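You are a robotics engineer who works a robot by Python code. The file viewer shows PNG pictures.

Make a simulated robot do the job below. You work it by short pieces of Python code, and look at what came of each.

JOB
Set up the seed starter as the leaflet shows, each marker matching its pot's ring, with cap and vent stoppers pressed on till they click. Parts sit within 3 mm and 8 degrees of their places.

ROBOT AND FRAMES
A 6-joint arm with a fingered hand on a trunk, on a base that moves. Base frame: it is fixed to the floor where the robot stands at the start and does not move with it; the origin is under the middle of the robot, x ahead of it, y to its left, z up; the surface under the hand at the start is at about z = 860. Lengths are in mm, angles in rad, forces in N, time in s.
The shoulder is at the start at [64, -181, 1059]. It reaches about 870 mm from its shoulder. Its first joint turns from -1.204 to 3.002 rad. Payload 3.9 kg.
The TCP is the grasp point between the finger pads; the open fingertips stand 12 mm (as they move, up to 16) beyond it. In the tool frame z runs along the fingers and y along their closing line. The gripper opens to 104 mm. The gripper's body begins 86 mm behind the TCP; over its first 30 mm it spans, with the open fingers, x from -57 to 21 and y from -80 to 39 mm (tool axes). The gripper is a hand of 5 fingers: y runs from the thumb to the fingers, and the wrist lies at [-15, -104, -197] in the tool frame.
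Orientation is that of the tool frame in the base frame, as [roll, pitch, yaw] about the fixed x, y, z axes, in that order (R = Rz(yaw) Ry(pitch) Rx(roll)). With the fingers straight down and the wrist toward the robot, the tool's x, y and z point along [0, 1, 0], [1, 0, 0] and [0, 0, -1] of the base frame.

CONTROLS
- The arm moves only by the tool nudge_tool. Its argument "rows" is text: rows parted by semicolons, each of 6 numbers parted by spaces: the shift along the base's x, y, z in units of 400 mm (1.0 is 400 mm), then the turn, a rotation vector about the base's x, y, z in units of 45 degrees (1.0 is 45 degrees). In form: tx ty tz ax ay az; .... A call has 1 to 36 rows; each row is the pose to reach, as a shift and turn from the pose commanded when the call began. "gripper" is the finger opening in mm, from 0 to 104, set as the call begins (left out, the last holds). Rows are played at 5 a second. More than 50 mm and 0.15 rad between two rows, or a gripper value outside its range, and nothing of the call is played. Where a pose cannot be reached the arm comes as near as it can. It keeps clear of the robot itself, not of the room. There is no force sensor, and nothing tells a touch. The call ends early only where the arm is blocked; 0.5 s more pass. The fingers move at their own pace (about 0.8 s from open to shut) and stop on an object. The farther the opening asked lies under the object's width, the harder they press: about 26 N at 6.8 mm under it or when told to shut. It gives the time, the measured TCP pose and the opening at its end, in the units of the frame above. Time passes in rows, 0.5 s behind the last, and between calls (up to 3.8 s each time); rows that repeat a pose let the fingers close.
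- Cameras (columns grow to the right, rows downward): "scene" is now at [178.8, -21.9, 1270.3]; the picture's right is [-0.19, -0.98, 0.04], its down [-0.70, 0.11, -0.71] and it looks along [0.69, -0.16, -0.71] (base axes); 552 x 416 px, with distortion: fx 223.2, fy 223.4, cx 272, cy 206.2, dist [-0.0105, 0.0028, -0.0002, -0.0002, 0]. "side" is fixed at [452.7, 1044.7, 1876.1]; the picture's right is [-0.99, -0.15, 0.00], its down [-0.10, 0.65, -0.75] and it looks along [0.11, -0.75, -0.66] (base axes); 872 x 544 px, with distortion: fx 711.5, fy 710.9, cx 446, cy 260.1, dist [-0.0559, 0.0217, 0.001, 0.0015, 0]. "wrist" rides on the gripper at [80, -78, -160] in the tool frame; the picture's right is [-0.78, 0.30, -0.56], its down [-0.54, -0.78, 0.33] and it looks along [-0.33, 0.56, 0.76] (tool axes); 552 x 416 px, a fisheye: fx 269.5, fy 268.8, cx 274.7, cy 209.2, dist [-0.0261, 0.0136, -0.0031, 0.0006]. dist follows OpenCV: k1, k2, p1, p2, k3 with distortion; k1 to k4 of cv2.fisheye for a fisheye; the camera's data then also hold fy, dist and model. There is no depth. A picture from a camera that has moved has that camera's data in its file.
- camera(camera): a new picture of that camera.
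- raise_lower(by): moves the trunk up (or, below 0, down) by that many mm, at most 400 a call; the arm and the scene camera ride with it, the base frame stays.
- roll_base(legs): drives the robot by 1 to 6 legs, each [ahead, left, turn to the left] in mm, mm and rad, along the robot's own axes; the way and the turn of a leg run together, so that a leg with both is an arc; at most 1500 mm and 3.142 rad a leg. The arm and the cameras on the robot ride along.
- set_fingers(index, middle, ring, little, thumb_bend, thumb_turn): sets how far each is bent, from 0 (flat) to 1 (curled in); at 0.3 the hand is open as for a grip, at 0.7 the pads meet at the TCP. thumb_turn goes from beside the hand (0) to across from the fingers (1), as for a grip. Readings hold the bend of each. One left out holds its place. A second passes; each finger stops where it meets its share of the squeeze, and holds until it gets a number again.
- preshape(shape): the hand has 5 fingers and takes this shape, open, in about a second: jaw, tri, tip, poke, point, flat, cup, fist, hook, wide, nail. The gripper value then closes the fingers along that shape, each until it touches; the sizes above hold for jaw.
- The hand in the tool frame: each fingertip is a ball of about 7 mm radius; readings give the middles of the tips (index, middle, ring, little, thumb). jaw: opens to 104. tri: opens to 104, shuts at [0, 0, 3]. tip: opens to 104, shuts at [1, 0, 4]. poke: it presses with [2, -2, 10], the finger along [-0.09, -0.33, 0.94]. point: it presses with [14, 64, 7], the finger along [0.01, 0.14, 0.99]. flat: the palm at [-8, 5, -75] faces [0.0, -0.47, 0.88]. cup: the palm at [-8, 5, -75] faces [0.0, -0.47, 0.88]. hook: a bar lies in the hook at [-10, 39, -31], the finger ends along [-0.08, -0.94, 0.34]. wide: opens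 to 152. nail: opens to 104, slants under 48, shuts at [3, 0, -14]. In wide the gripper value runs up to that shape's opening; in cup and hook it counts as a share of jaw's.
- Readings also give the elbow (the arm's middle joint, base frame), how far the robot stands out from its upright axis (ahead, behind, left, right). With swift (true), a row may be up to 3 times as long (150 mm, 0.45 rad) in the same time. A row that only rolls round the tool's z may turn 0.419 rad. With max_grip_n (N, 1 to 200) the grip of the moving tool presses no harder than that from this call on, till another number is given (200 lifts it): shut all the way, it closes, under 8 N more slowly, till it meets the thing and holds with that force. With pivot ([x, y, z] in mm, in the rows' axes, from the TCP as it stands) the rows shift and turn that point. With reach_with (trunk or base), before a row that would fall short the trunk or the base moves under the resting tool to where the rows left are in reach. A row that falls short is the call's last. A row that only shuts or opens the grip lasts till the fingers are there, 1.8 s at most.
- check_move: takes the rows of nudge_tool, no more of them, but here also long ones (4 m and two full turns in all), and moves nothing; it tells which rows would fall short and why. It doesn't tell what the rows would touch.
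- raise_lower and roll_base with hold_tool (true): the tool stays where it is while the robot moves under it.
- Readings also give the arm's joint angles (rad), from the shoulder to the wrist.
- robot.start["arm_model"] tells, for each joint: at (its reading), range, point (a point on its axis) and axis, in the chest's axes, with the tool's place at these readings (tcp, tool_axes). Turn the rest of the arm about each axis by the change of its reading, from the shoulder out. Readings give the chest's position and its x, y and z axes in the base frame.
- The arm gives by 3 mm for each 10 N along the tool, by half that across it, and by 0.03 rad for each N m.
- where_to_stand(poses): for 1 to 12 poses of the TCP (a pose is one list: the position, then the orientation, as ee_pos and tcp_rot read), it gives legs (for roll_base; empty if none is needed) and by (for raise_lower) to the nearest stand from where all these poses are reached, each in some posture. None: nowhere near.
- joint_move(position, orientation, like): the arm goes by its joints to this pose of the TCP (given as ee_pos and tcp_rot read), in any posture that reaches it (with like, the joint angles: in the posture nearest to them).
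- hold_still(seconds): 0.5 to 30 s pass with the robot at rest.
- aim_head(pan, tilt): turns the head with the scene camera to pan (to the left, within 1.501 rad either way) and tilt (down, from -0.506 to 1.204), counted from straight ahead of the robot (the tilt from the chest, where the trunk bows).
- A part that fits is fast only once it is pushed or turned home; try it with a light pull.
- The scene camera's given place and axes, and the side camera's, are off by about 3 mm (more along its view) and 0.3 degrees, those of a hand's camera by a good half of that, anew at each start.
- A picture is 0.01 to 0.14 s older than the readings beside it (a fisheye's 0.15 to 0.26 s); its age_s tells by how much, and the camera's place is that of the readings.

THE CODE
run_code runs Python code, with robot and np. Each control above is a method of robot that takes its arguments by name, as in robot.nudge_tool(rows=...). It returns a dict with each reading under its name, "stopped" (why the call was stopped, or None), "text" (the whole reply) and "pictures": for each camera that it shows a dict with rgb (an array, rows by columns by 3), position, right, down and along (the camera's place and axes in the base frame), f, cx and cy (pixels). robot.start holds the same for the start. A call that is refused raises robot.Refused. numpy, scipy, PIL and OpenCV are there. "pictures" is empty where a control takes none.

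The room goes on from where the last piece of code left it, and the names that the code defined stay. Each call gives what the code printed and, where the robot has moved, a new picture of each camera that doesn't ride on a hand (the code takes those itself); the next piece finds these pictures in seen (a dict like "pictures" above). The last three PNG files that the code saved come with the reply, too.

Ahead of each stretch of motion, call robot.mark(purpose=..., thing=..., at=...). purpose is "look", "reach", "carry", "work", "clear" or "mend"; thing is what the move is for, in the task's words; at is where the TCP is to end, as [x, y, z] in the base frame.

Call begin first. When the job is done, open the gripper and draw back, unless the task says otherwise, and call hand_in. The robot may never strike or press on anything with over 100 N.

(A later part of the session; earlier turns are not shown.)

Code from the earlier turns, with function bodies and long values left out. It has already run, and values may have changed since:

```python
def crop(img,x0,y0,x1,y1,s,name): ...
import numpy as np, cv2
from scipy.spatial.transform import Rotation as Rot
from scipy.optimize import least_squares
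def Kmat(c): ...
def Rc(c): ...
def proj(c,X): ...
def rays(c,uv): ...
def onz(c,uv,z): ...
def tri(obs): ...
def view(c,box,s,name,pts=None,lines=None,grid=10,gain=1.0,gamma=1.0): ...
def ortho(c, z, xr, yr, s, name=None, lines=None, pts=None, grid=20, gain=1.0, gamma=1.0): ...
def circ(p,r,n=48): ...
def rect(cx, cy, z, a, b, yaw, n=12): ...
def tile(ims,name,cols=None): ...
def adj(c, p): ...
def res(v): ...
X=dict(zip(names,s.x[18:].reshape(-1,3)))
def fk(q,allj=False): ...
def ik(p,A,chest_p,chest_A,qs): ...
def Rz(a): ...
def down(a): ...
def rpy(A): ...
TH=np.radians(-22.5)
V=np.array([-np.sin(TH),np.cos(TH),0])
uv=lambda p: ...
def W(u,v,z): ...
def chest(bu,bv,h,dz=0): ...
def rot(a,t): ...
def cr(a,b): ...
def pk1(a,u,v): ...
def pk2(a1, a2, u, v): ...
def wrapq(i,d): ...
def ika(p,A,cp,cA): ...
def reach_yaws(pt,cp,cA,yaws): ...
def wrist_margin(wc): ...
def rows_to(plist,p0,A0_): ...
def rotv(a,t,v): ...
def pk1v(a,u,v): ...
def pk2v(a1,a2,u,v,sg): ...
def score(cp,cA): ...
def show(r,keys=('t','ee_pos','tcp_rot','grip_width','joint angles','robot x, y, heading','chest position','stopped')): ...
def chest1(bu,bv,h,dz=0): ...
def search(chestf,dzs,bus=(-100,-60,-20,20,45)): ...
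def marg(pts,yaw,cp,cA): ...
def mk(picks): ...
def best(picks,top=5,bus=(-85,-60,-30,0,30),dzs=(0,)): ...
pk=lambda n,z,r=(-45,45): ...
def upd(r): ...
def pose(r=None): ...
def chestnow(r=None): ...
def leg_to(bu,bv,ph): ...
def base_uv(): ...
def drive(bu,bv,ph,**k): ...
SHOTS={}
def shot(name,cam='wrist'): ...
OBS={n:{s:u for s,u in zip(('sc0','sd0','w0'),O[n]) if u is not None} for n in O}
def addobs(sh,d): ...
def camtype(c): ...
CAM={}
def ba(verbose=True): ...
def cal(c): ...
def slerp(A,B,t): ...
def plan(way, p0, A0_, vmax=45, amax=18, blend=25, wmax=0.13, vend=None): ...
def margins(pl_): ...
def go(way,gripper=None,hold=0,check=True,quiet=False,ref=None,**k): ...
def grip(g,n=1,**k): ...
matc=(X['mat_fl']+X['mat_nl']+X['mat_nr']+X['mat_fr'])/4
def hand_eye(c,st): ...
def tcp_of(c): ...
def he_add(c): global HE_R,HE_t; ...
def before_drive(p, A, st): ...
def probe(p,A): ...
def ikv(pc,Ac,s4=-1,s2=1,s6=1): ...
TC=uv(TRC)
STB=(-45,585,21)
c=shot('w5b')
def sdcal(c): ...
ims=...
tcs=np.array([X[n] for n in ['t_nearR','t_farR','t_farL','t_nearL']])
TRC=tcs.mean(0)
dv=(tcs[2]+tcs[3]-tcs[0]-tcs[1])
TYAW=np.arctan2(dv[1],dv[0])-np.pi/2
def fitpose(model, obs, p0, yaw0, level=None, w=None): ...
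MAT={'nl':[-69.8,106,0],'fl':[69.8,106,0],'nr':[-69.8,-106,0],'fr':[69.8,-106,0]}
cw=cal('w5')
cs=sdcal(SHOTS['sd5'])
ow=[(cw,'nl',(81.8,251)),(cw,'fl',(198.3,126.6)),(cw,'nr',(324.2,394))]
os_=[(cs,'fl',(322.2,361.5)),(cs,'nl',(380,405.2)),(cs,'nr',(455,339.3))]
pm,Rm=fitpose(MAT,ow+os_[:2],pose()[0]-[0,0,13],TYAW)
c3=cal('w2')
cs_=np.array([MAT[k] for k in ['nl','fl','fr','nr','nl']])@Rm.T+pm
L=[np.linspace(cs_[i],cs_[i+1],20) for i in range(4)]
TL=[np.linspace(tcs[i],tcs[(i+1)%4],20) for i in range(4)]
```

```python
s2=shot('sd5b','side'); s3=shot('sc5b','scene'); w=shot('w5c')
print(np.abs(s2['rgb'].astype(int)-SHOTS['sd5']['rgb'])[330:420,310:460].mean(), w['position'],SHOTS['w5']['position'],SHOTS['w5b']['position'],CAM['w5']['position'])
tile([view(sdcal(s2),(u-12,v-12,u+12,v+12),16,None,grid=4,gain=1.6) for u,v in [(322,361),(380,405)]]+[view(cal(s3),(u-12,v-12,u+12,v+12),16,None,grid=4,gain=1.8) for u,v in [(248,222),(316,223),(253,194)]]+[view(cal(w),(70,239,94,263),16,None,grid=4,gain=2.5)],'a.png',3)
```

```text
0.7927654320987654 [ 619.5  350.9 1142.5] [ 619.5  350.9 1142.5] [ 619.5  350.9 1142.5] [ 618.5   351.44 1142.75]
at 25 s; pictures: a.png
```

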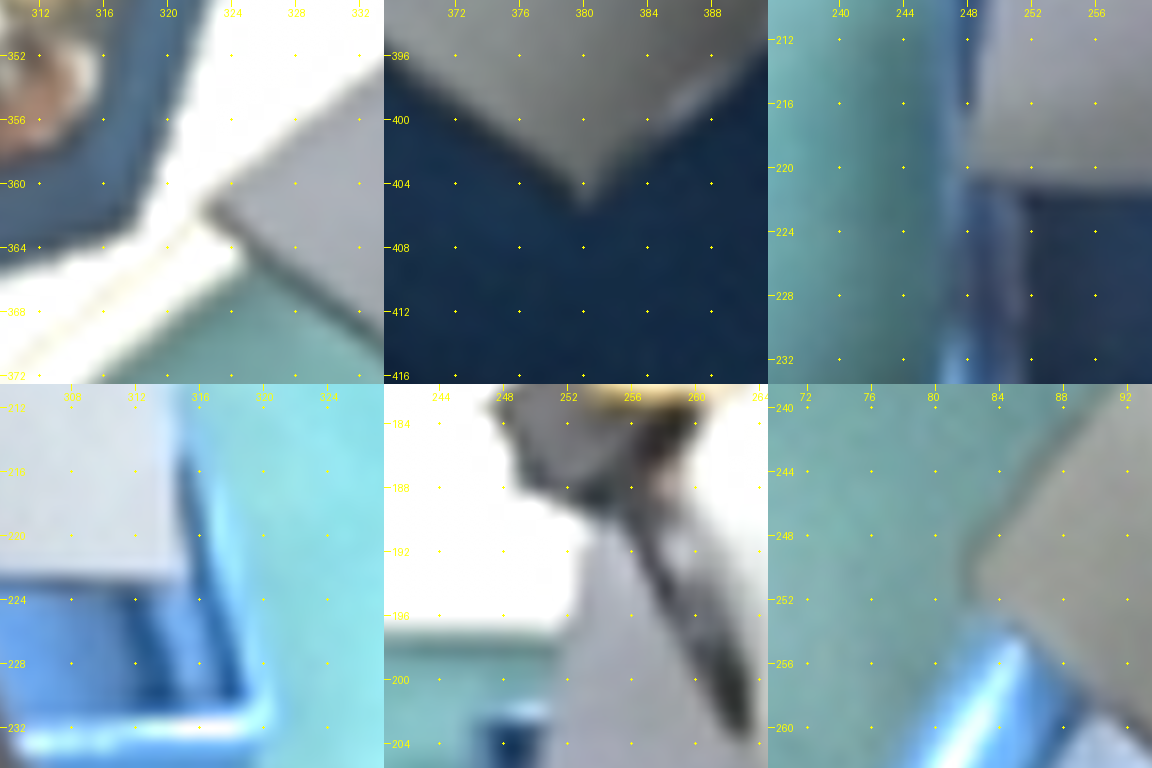

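```python
p,A=pose()
r=go([(np.r_[TRC[:2]+[1,-1],945],A)],max_grip_n=10,amax=10,hold=2); print(r['fingertips'],r['elbow'])
w=shot('w6'); he_add(w); s2=shot('sd6','side'); s3=shot('sc6','scene')
view(cal(w),(40,80,400,416),3.2,'a.png',grid=20,gain=1.3)
view(sdcal(s2),(310,300,480,460),6,'b.png',gain=1.3)
```

```text
t 26.5 rows 6 tcp [655.9 245.1 945.2] err [-0.12  0.59  0.2 ] rot err mrad [0. 0. 0.] grip 7.3 stopped None
[[8.6, 8.0, 3.8], [-9.1, 10.0, 5.1], [-24.4, -4.1, -66.2], [-37.2, -6.2, -70.8], [-1.0, -13.3, 3.2]] [282.2, 330.5, 1004.0]
at 26 s; pictures: scene, side, a.png, b.png
```

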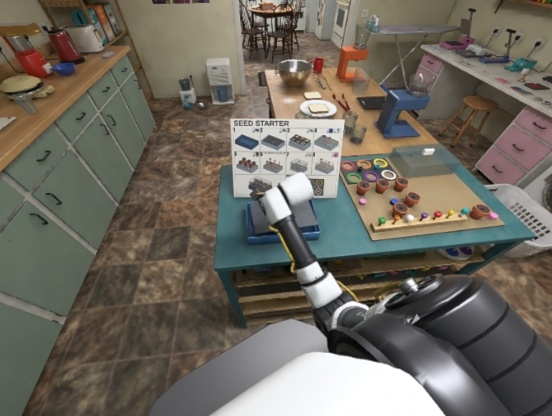

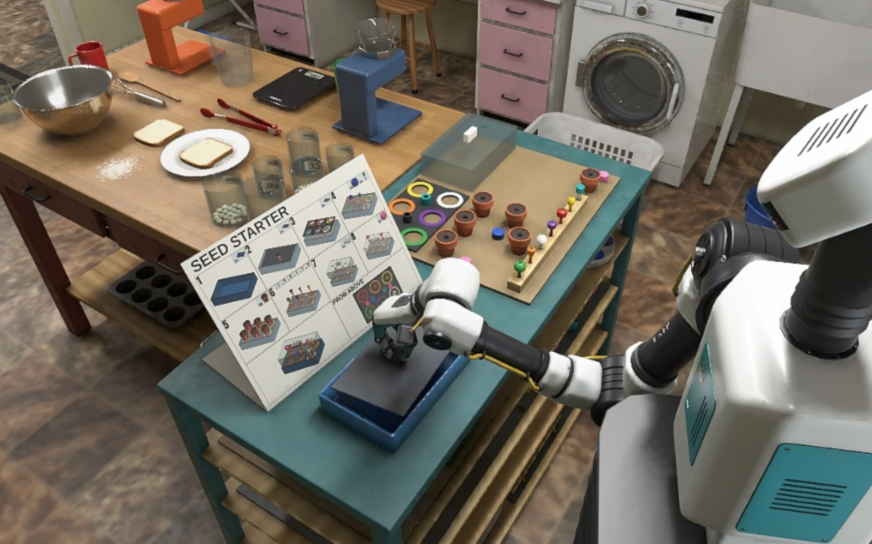

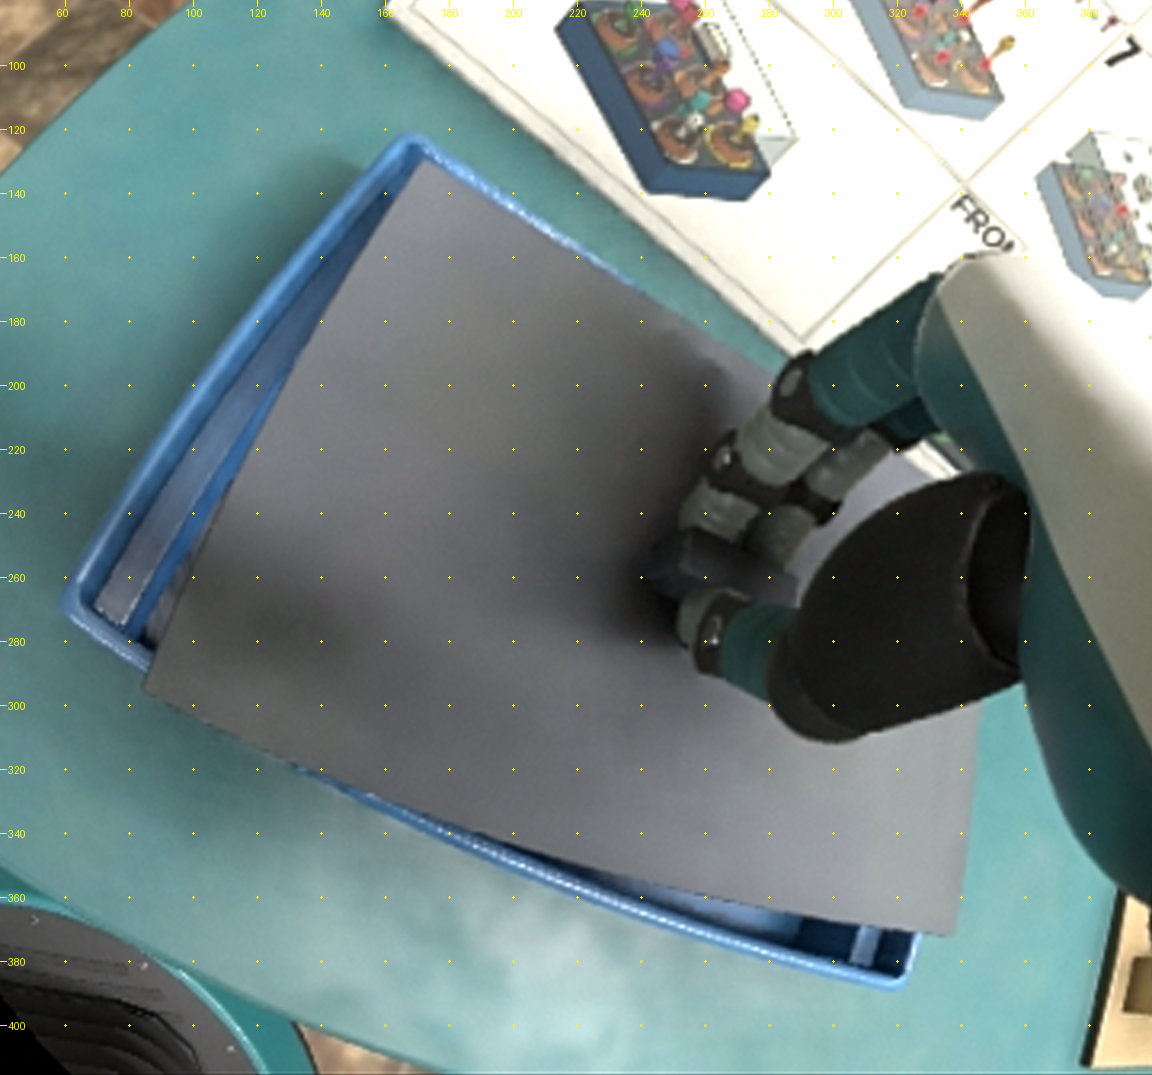

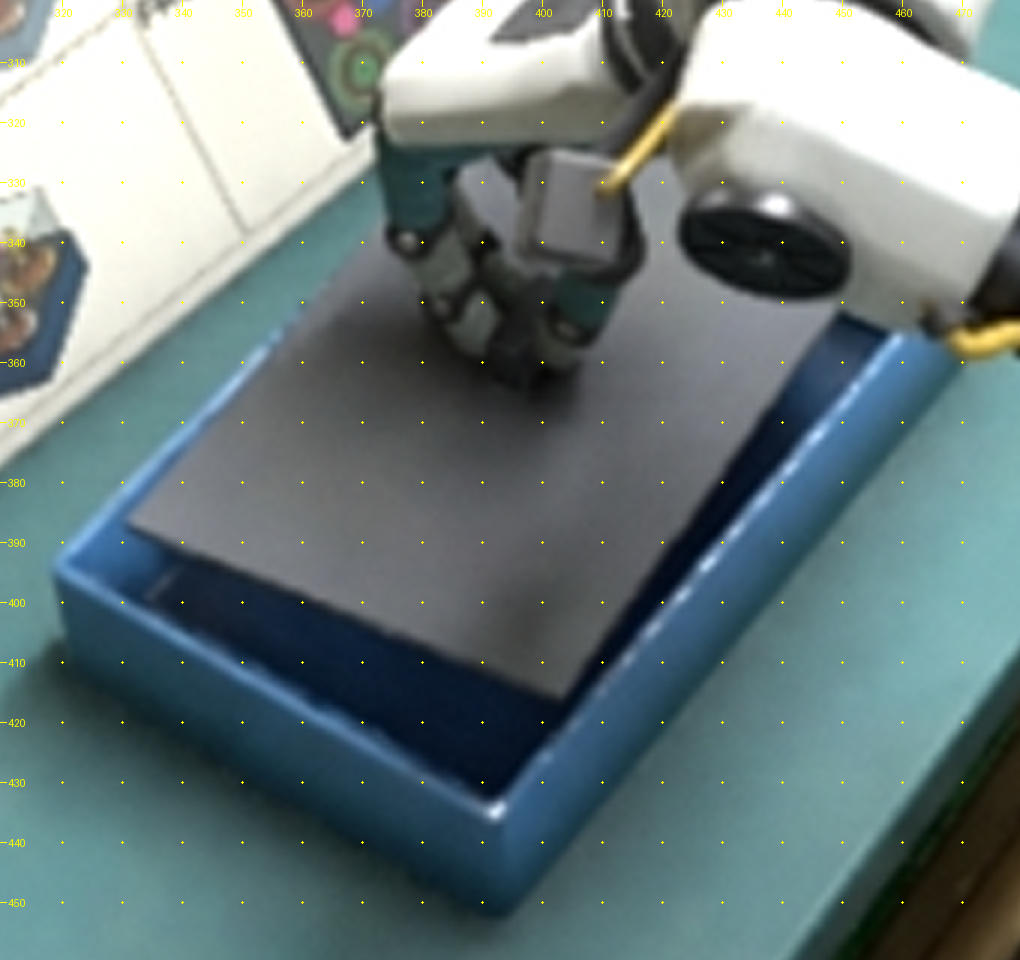

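```python
print(w['age_s'],s2['age_s'],s3['age_s'])
def corners(c,pts,name,h=12,s=14,gain=1.5,cols=4,grid=4,mark=None):
    tile([view(c,(u-h,v-h,u+h,v+h),s,None,grid=grid,gain=gain,pts=mark) for u,v in pts],name,cols)
corners(cal(w),[(84,295),(173,129),(338,372),(62,268),(168,124),(321,386)],'a.png',cols=3)
corners(sdcal(s2),[(331,386),(403,416)],'b.png')
view(cal(s3),(235,190,330,250),10,'c.png',gain=1.5,grid=5)
```

```text
0.241 0.034 0.027
at 26 s; pictures: a.png, b.png, c.png
```

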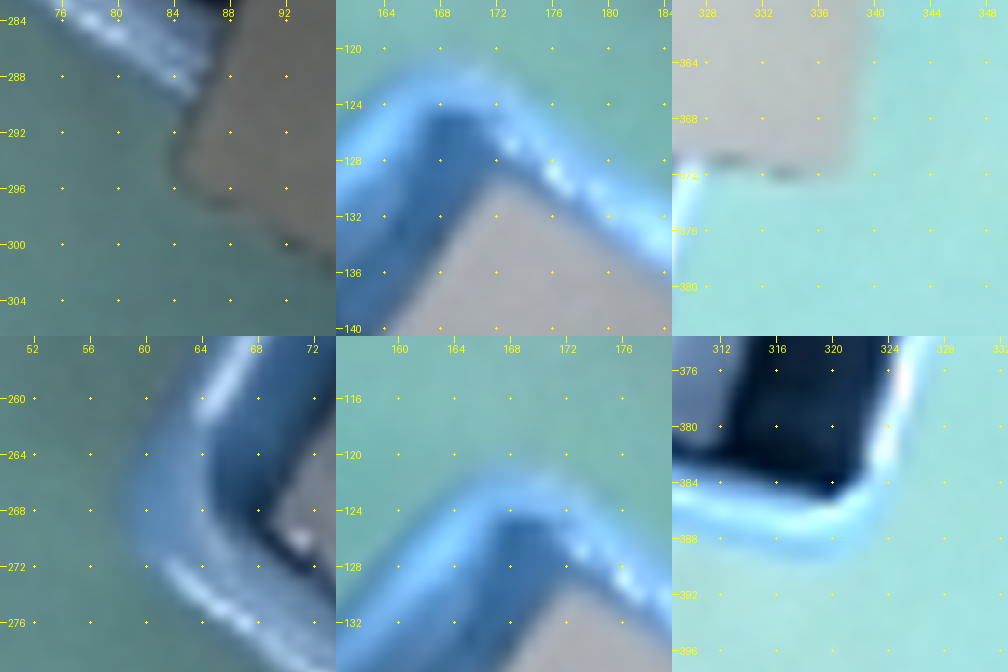

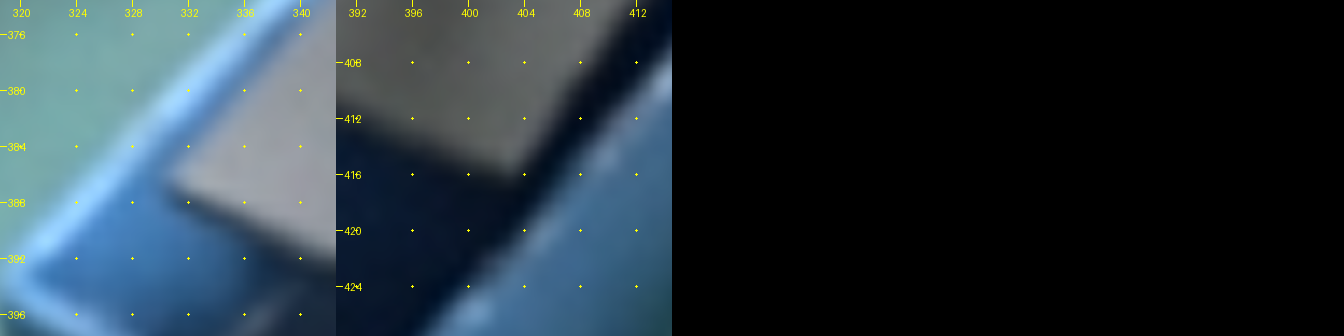

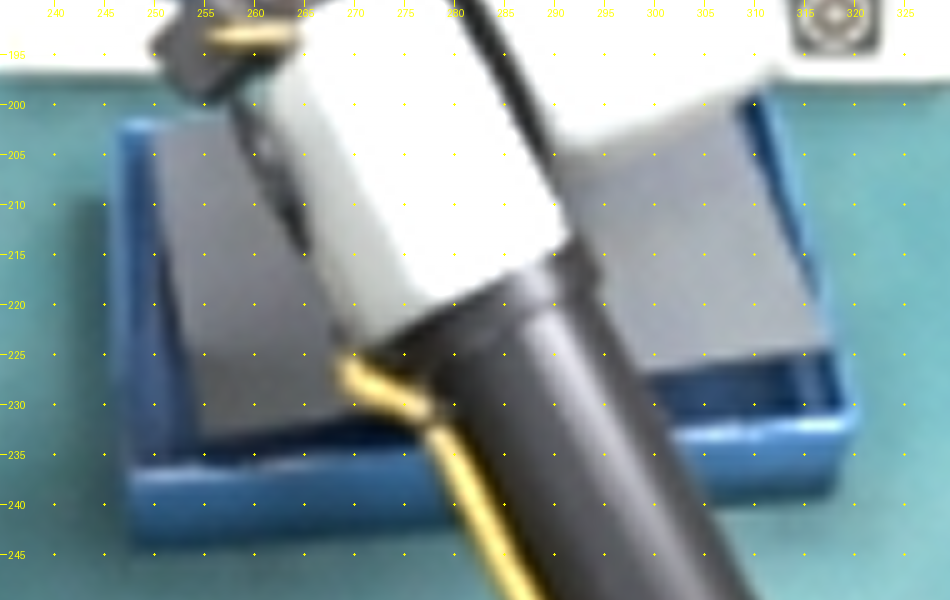

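```python
addobs('w6',{'t_nearL':(61,268.3),'t_farL':(168,122.6),'t_nearR':(322,387.7)})
addobs('sc6',{'t_farL':(247,202),'t_nearL':(247.8,236.8),'t_nearR':(319.8,231.7)})
ba(False)
def traypose():
    global tcs,TRC,TYAW,TC
    tcs=np.array([X[n] for n in ['t_nearR','t_farR','t_farL','t_nearL']]); TRC=tcs.mean(0); TC=uv(TRC)
    dv=(tcs[2]+tcs[3]-tcs[0]-tcs[1]); TYAW=np.arctan2(dv[1],dv[0])-np.pi/2; print('tray',TRC,uv(TRC),np.degrees(TYAW-TH), [np.r_[uv(t),t[2]] for t in tcs])
traypose()
cw=cal('w6'); cs=sdcal(s2); cc=cal('sc6')
ow=[(cw,'nl',(83.8,295.5)),(cw,'fl',(172.3,128.8)),(cw,'nr',(338.3,372.6))]
os_=[(cs,'fl',(330.2,386.5)),(cs,'nl',(403.4,416.6))]
oc=[(cc,'fl',(249.8,202.3)),(cc,'nl',(254.8,233.5)),(cc,'nr',(318,224.5))]
fitpose(MAT,ow,pose()[0]-[0,0,13],TYAW)
fitpose(MAT,os_+oc,pose()[0]-[0,0,13],TYAW)
pm,Rm=fitpose(MAT,ow+os_+oc,pose()[0]-[0,0,13],TYAW)
print(tcp_of(cw)[0],pose()[0])
```

```text
tray [655.17 246.9  909.65] [510.82 478.83] -2.2546027973712324 [array([430.06, 360.52, 909.39]), array([582.03, 354.66, 910.12]), array([591.85, 597.59, 909.08]), array([439.33, 602.56, 909.99])]
pos [653.04 244.87 930.26] uv [509.62 476.14] tilt deg (x,y) [2.49 1.66] yaw vs table 4.128736098851295 res [ 0.  0.  0.  0. -0.  0.]
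pos [654.09 244.84 928.46] uv [510.6  476.51] tilt deg (x,y) [2.44 0.11] yaw vs table 4.093857324585067 res [ 0.5  0.1 -0.3  0.1 -0.3 -0.3  0.4 -0.2 -0.3 -0.1]
pos [653.13 244.99 930.35] uv [509.66 476.28] tilt deg (x,y) [1.61 0.93] yaw vs table 4.04938051112806 res [ 0.  -0.3  0.1 -0.3 -0.2  0.1  1.   0.4  0.2  0.  -0.2  0.   0.4 -0.1  0.  -0.7]
[655.37 244.08 944.28] [655.9 245.1 945.2]
at 26 s; pictures: none, as the robot has not moved
```

```python
def carry_target(pobj,Robj,pgoal,Rgoal,p=None,A=None):
    if p is None: p,A=pose()
    dR=Rgoal@Robj.T; return np.array(pgoal)+dR@(p-pobj), dR@A
pt,At=carry_target(pm,Rm,np.r_[TRC[:2],916],Rz(TYAW))
r=go([(pt,At),(pt-[0,0,9],At)],amax=8,blend=4,hold=1); print(r['fingertips'])
w=shot('w7'); he_add(w); s2=shot('sd7','side'); s3=shot('sc7','scene')
view(cal(w),(30,80,400,416),3.2,'a.png',grid=20,gain=1.3)
view(sdcal(s2),(310,300,480,460),6,'b.png',gain=1.3)
```

```text
t 27.9 rows 6 tcp [656.4 246.2 920.2] err [-1.35 -0.95 -1.68] rot err mrad [-2.51  1.6  -2.81] grip 7.0 stopped None
[[7.7, 9.3, 3.6], [-9.1, 10.0, 5.1], [-24.4, -4.1, -66.2], [-37.2, -6.2, -70.8], [-1.0, -13.3, 3.2]]
at 28 s; pictures: scene, side, a.png, b.png
```

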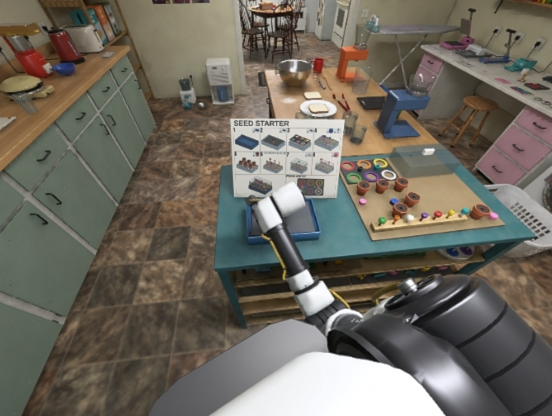

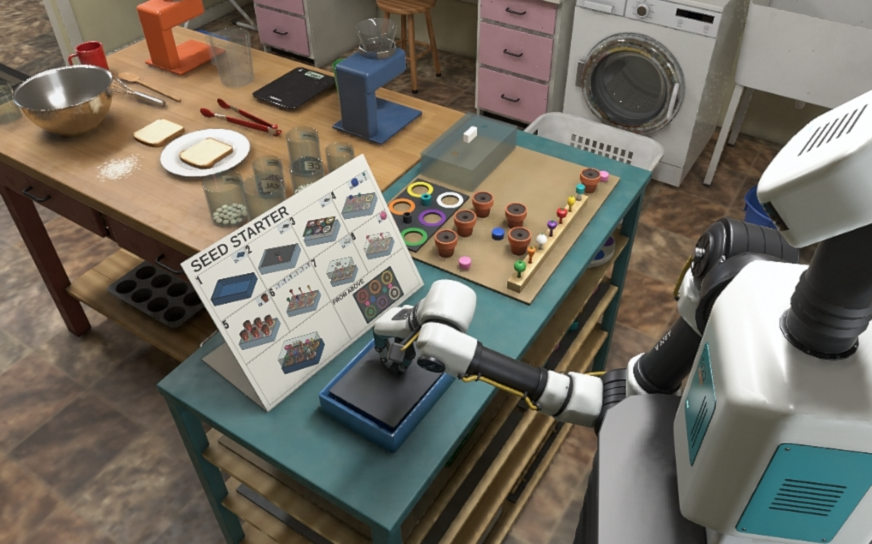

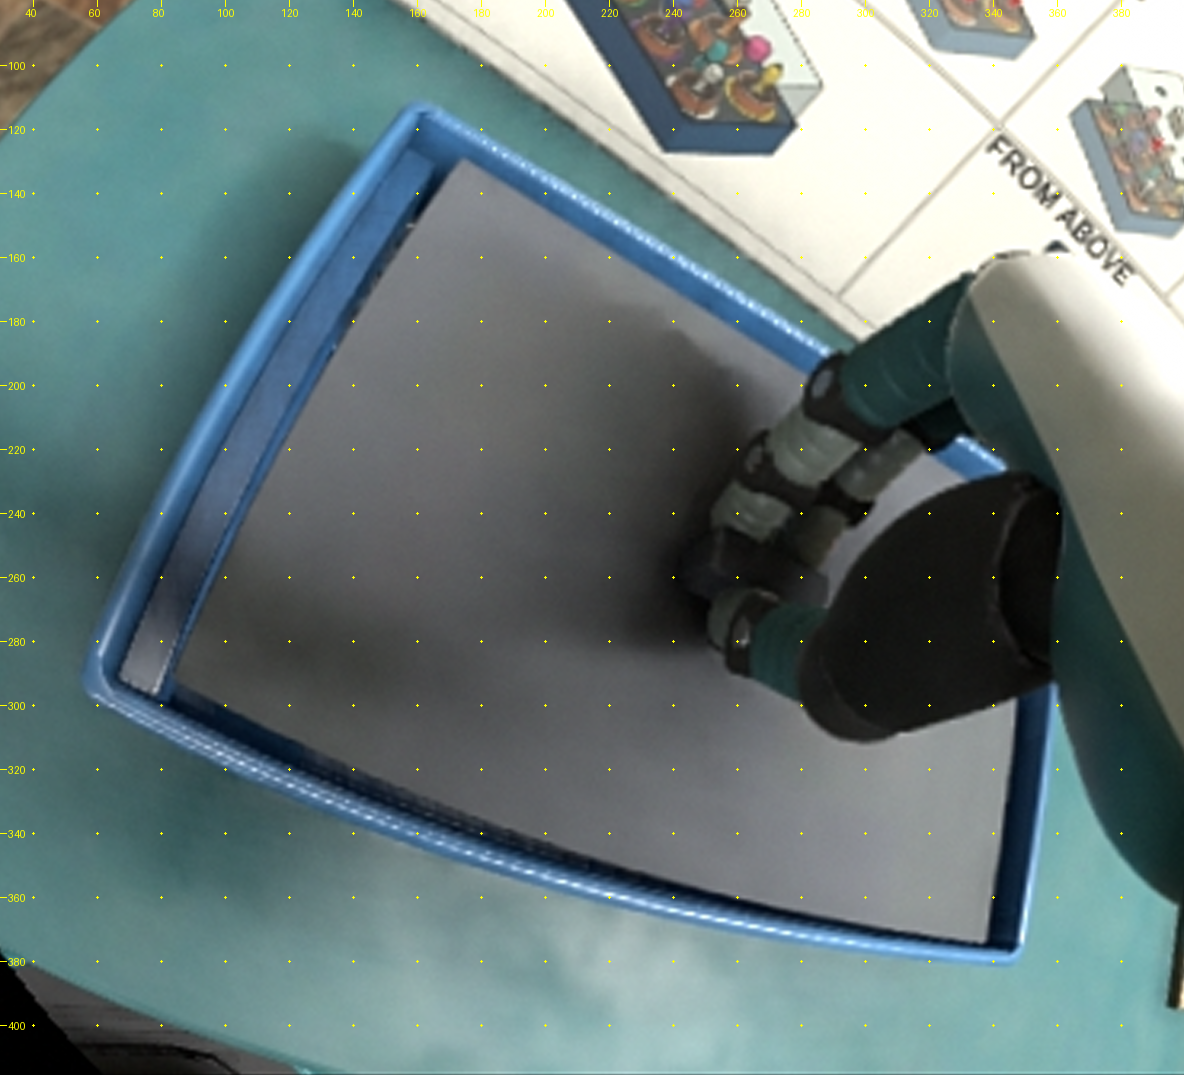

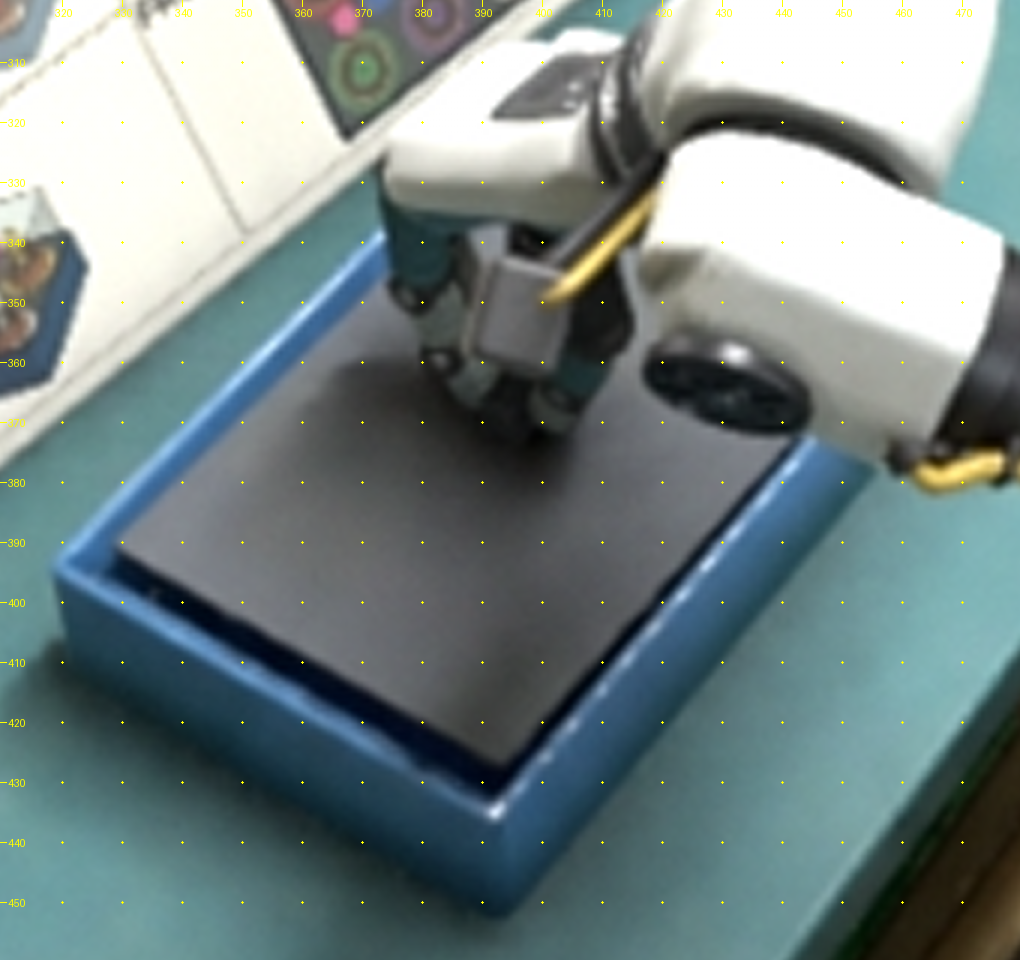

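```python
corners(cal(w),[(84,293),(174,129),(338,374),(58,294),(160,114),(347,379)],'a.png',cols=3,gain=1.8)
corners(sdcal(s2),[(329,391),(393,428)],'b.png',gain=1.8)
view(cal(s3),(235,190,330,250),10,'c.png',gain=1.5,grid=5)
```

```text
at 28 s; pictures: a.png, b.png, c.png
```

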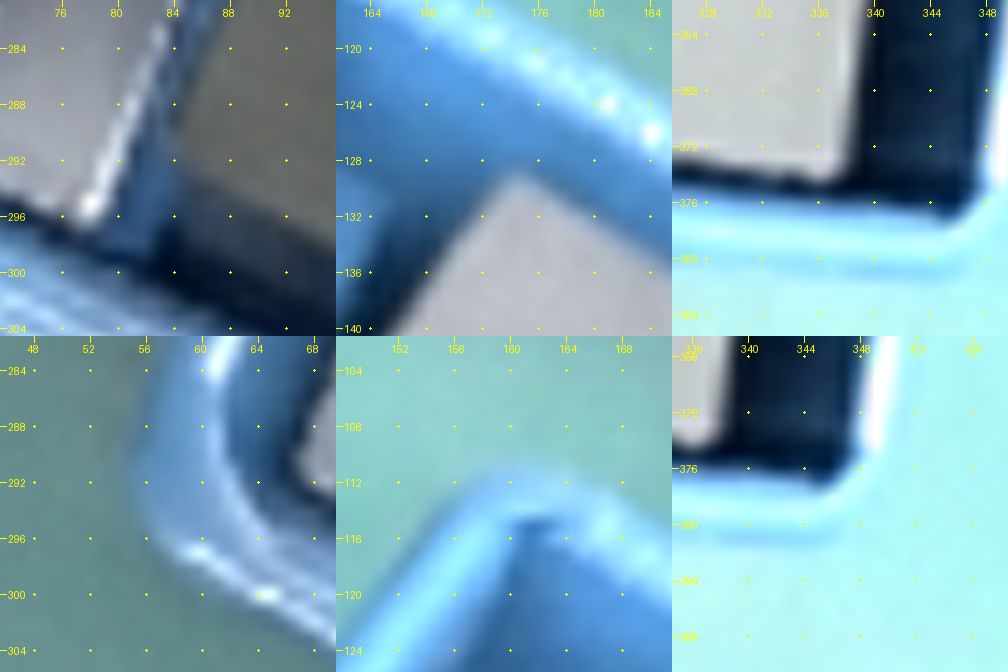

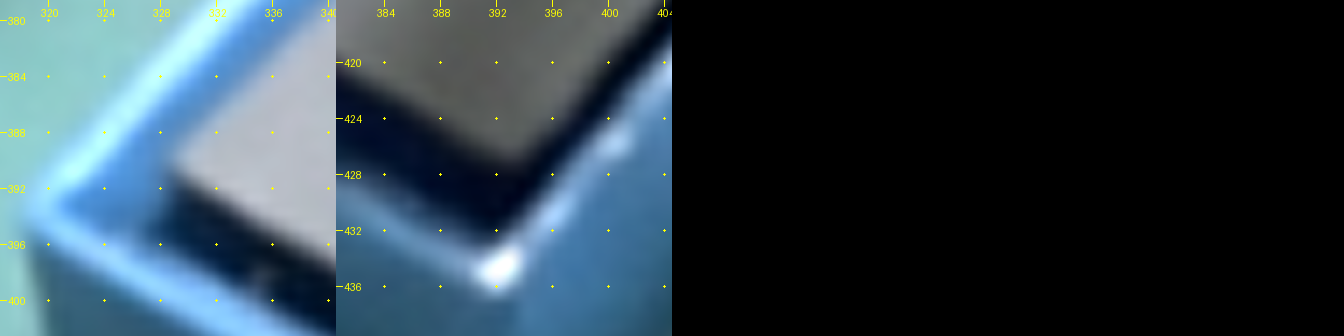

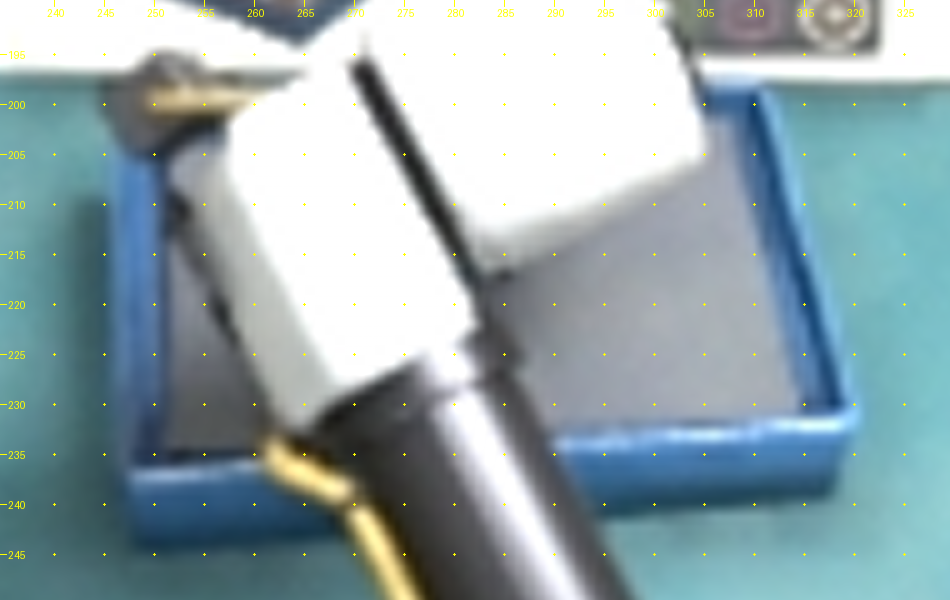

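```python
addobs('w7',{'t_nearL':(57.6,294.2),'t_farL':(160.3,112.3),'t_nearR':(348,379.3)})
addobs('sc7',{'t_farR':(310.7,198.2),'t_nearL':(247.8,236.8),'t_nearR':(319.8,231.7)})
ba(False); traypose()
cw=cal('w7'); cs=sdcal(s2); cc=cal('sc7')
ow=[(cw,'nl',(83.8,292.8)),(cw,'fl',(174.3,128.5)),(cw,'nr',(337.8,374.8))]
os_=[(cs,'fl',(328.3,390.4)),(cs,'nl',(393.6,428))]
oc=[(cc,'fr',(307.5,200.8))]
pm,Rm=fitpose(MAT,ow+os_+oc,pose()[0]-[0,0,13],TYAW)
print(tcp_of(cw)[0],pose()[0])
```

```text
tray [655.5  247.11 909.53] [511.04 479.15] -2.2128818829368084 [array([430.37, 360.84, 908.89]), array([582.35, 354.98, 910.04]), array([592.07, 597.88, 909.17]), array([439.38, 602.89, 910.03])]
pos [655.   246.8  907.55] uv [510.69 478.67] tilt deg (x,y) [-0.45  0.33] yaw vs table -3.2741985343969118 res [-0.2  0.1 -0.1  0.3 -0.  -0.2  0.2 -0.5 -0.3 -0.1  0.2 -0.3]
[657.23 246.24 921.43] [656.4 246.2 920.2]
at 28 s; pictures: none, as the robot has not moved
```

```python
pt,At=carry_target(pm,Rm,np.r_[TRC[:2],901],Rz(TYAW))
r=go([(pt,At),(pt-[0,0,32],At)],amax=8,vmax=12,blend=3,vend=4,hold=1); print(r['fingertips'],r['elbow'])
w=shot('w8'); he_add(w); s2=shot('sd8','side'); s3=shot('sc8','scene')
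view(cal(w),(20,60,420,416),3,'a.png',grid=20,gain=1.5)
corners(cal(w),[(84,293),(174,129),(338,374)],'b.png',cols=3,gain=2.2)
```

```text
t 29.3 rows 6 tcp [658.2 247.  884.9] err [1.35 0.57 3.24] rot err mrad [ 0.86 -7.43  3.53] grip 7.1 stopped None
[[8.4, 7.8, 4.0], [-9.1, 8.2, 3.9], [-24.4, -4.1, -66.2], [-37.2, -6.2, -70.8], [-1.0, -13.3, 3.2]] [264.1, 353.6, 998.5]
at 29 s; pictures: scene, side, a.png, b.png
```

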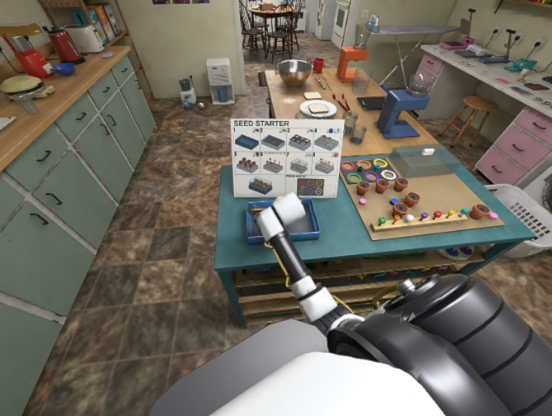

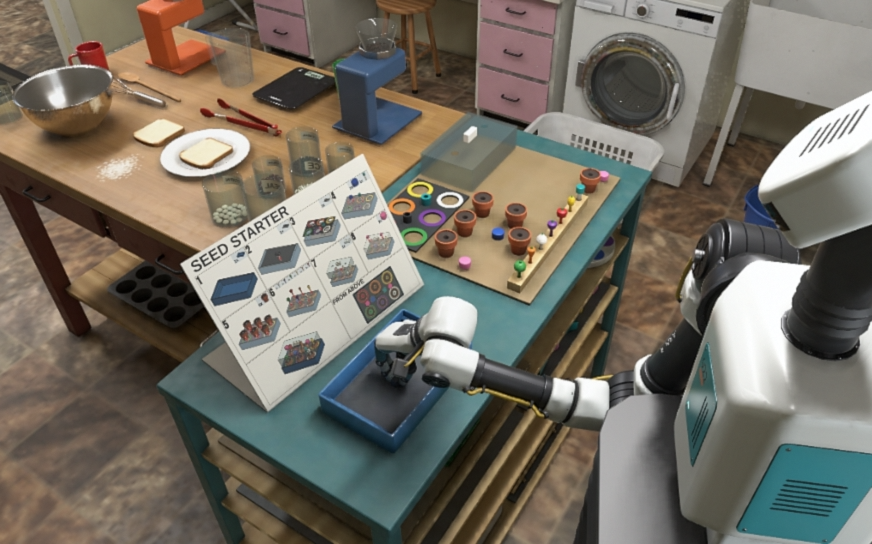

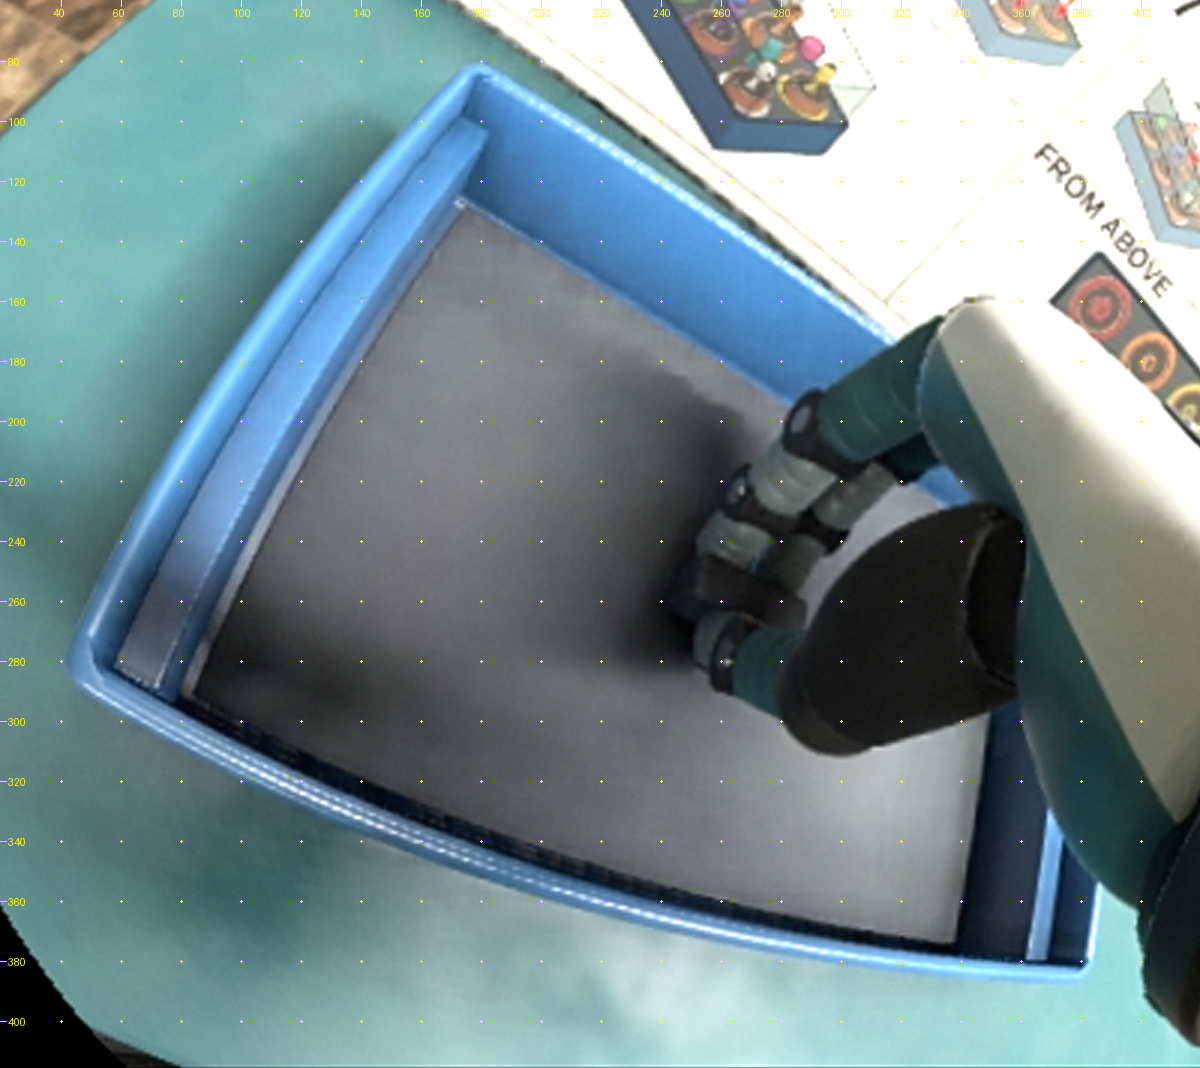

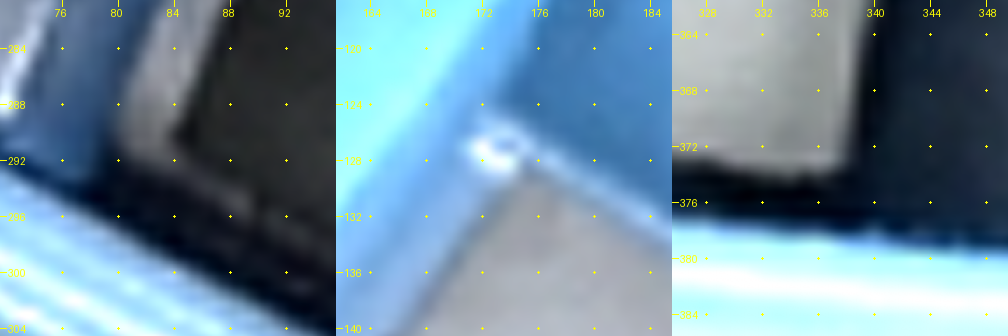

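```python
corners(cal(w),[(45,283),(178,83),(382,385),(58,281),(73,288),(182,104)],'a.png',cols=3,gain=1.3)
cw=cal('w8')
print([ (n,proj(cw,X[n])[0]) for n in ['t_nearL','t_farL','t_nearR']])
ow=[(cw,'nl',(83.8,290.8)),(cw,'fl',(175,128.3)),(cw,'nr',(338,374.3))]
pm,Rm=fitpose(MAT,ow,pose()[0]-[0,0,13],TYAW,level=200)
```

```text
[('t_nearL', array([ 47.28, 282.75])), ('t_farL', array([178.58,  83.47])), ('t_nearR', array([382.21, 384.29]))]
pos [656.18 248.23 871.14] uv [511.24 480.44] tilt deg (x,y) [ 0.04 -0.08] yaw vs table -2.2952460307467843 res [-0.  -0.2 -0.2  0.3  0.3  0.   0.2 -0.3]
at 29 s; pictures: a.png
```

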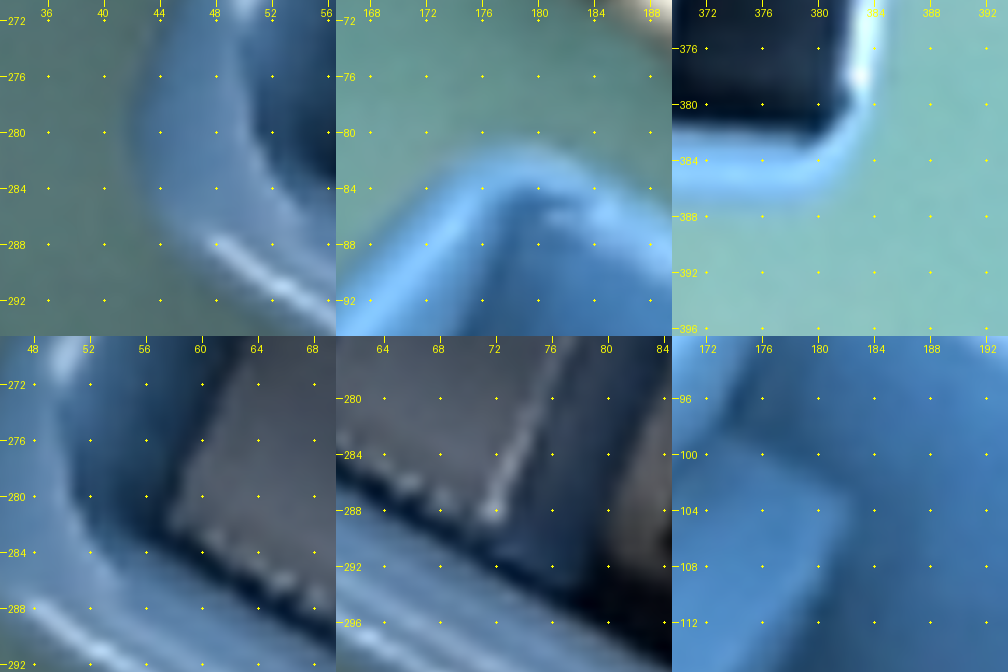

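```python
p,A=pose()
robot.mark(purpose='clear',thing='mat',at=[float(p[0]),float(p[1]),1000])
grip(30)
r=go([(p+[0,0,50],A),(p+[0,0,115]-V*10,down(TYAW))],gripper=44)
w=shot('w9'); he_add(w); s2=shot('sd9','side')
view(cal(w),(50,110,400,416),3.3,'a.png',grid=20,gain=1.3)
view(sdcal(s2),(310,300,480,460),6,'b.png',gain=1.3)
def stands(pts,yaw,frm,mmin=0.25,bus=(-60,-30,0,15,30),top=6,phs=range(-20,46,3)):
    out=[]
    for bu in bus:
        for bv in range(0,700,15):
            for ph in phs:
                m=marg(pts,yaw,*chest1(bu,bv,TH+np.radians(ph)))[1].min()
                if m>mmin: out.append((round(np.hypot(bu-frm[0],bv-frm[1])+abs(ph-frm[2])*5),bu,bv,ph,round(float(m),2)))
    print(sorted(out)[:top])
stands([W(750,4,887),W(750,4,990)],0,STB)
```

```text
t 30.8 grip 31.1 tcp [658.7, 246.3, 883.5] tips [[7.8, 21.8, 4.6], [-8.3, 23.2, 3.5], [-25.1, -6.2, -56.2], [-36.5, -8.1, -61.9], [-0.1, -23.6, 3.4]] None
t 32.4 rows 5 tcp [ 653.3  239.3 1000.3] err [-1.07  1.54  0.4 ] rot err mrad [ 1.99  1.93 -2.47] grip 44.1 stopped None
[(214, 30, 390, 22, 0.25), (215, 30, 405, 25, 0.25), (228, 30, 375, 22, 0.33), (229, 30, 390, 25, 0.33), (230, 30, 405, 28, 0.32), (231, 30, 420, 31, 0.29)]
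at 32 s; pictures: scene, side, a.png, b.png
```

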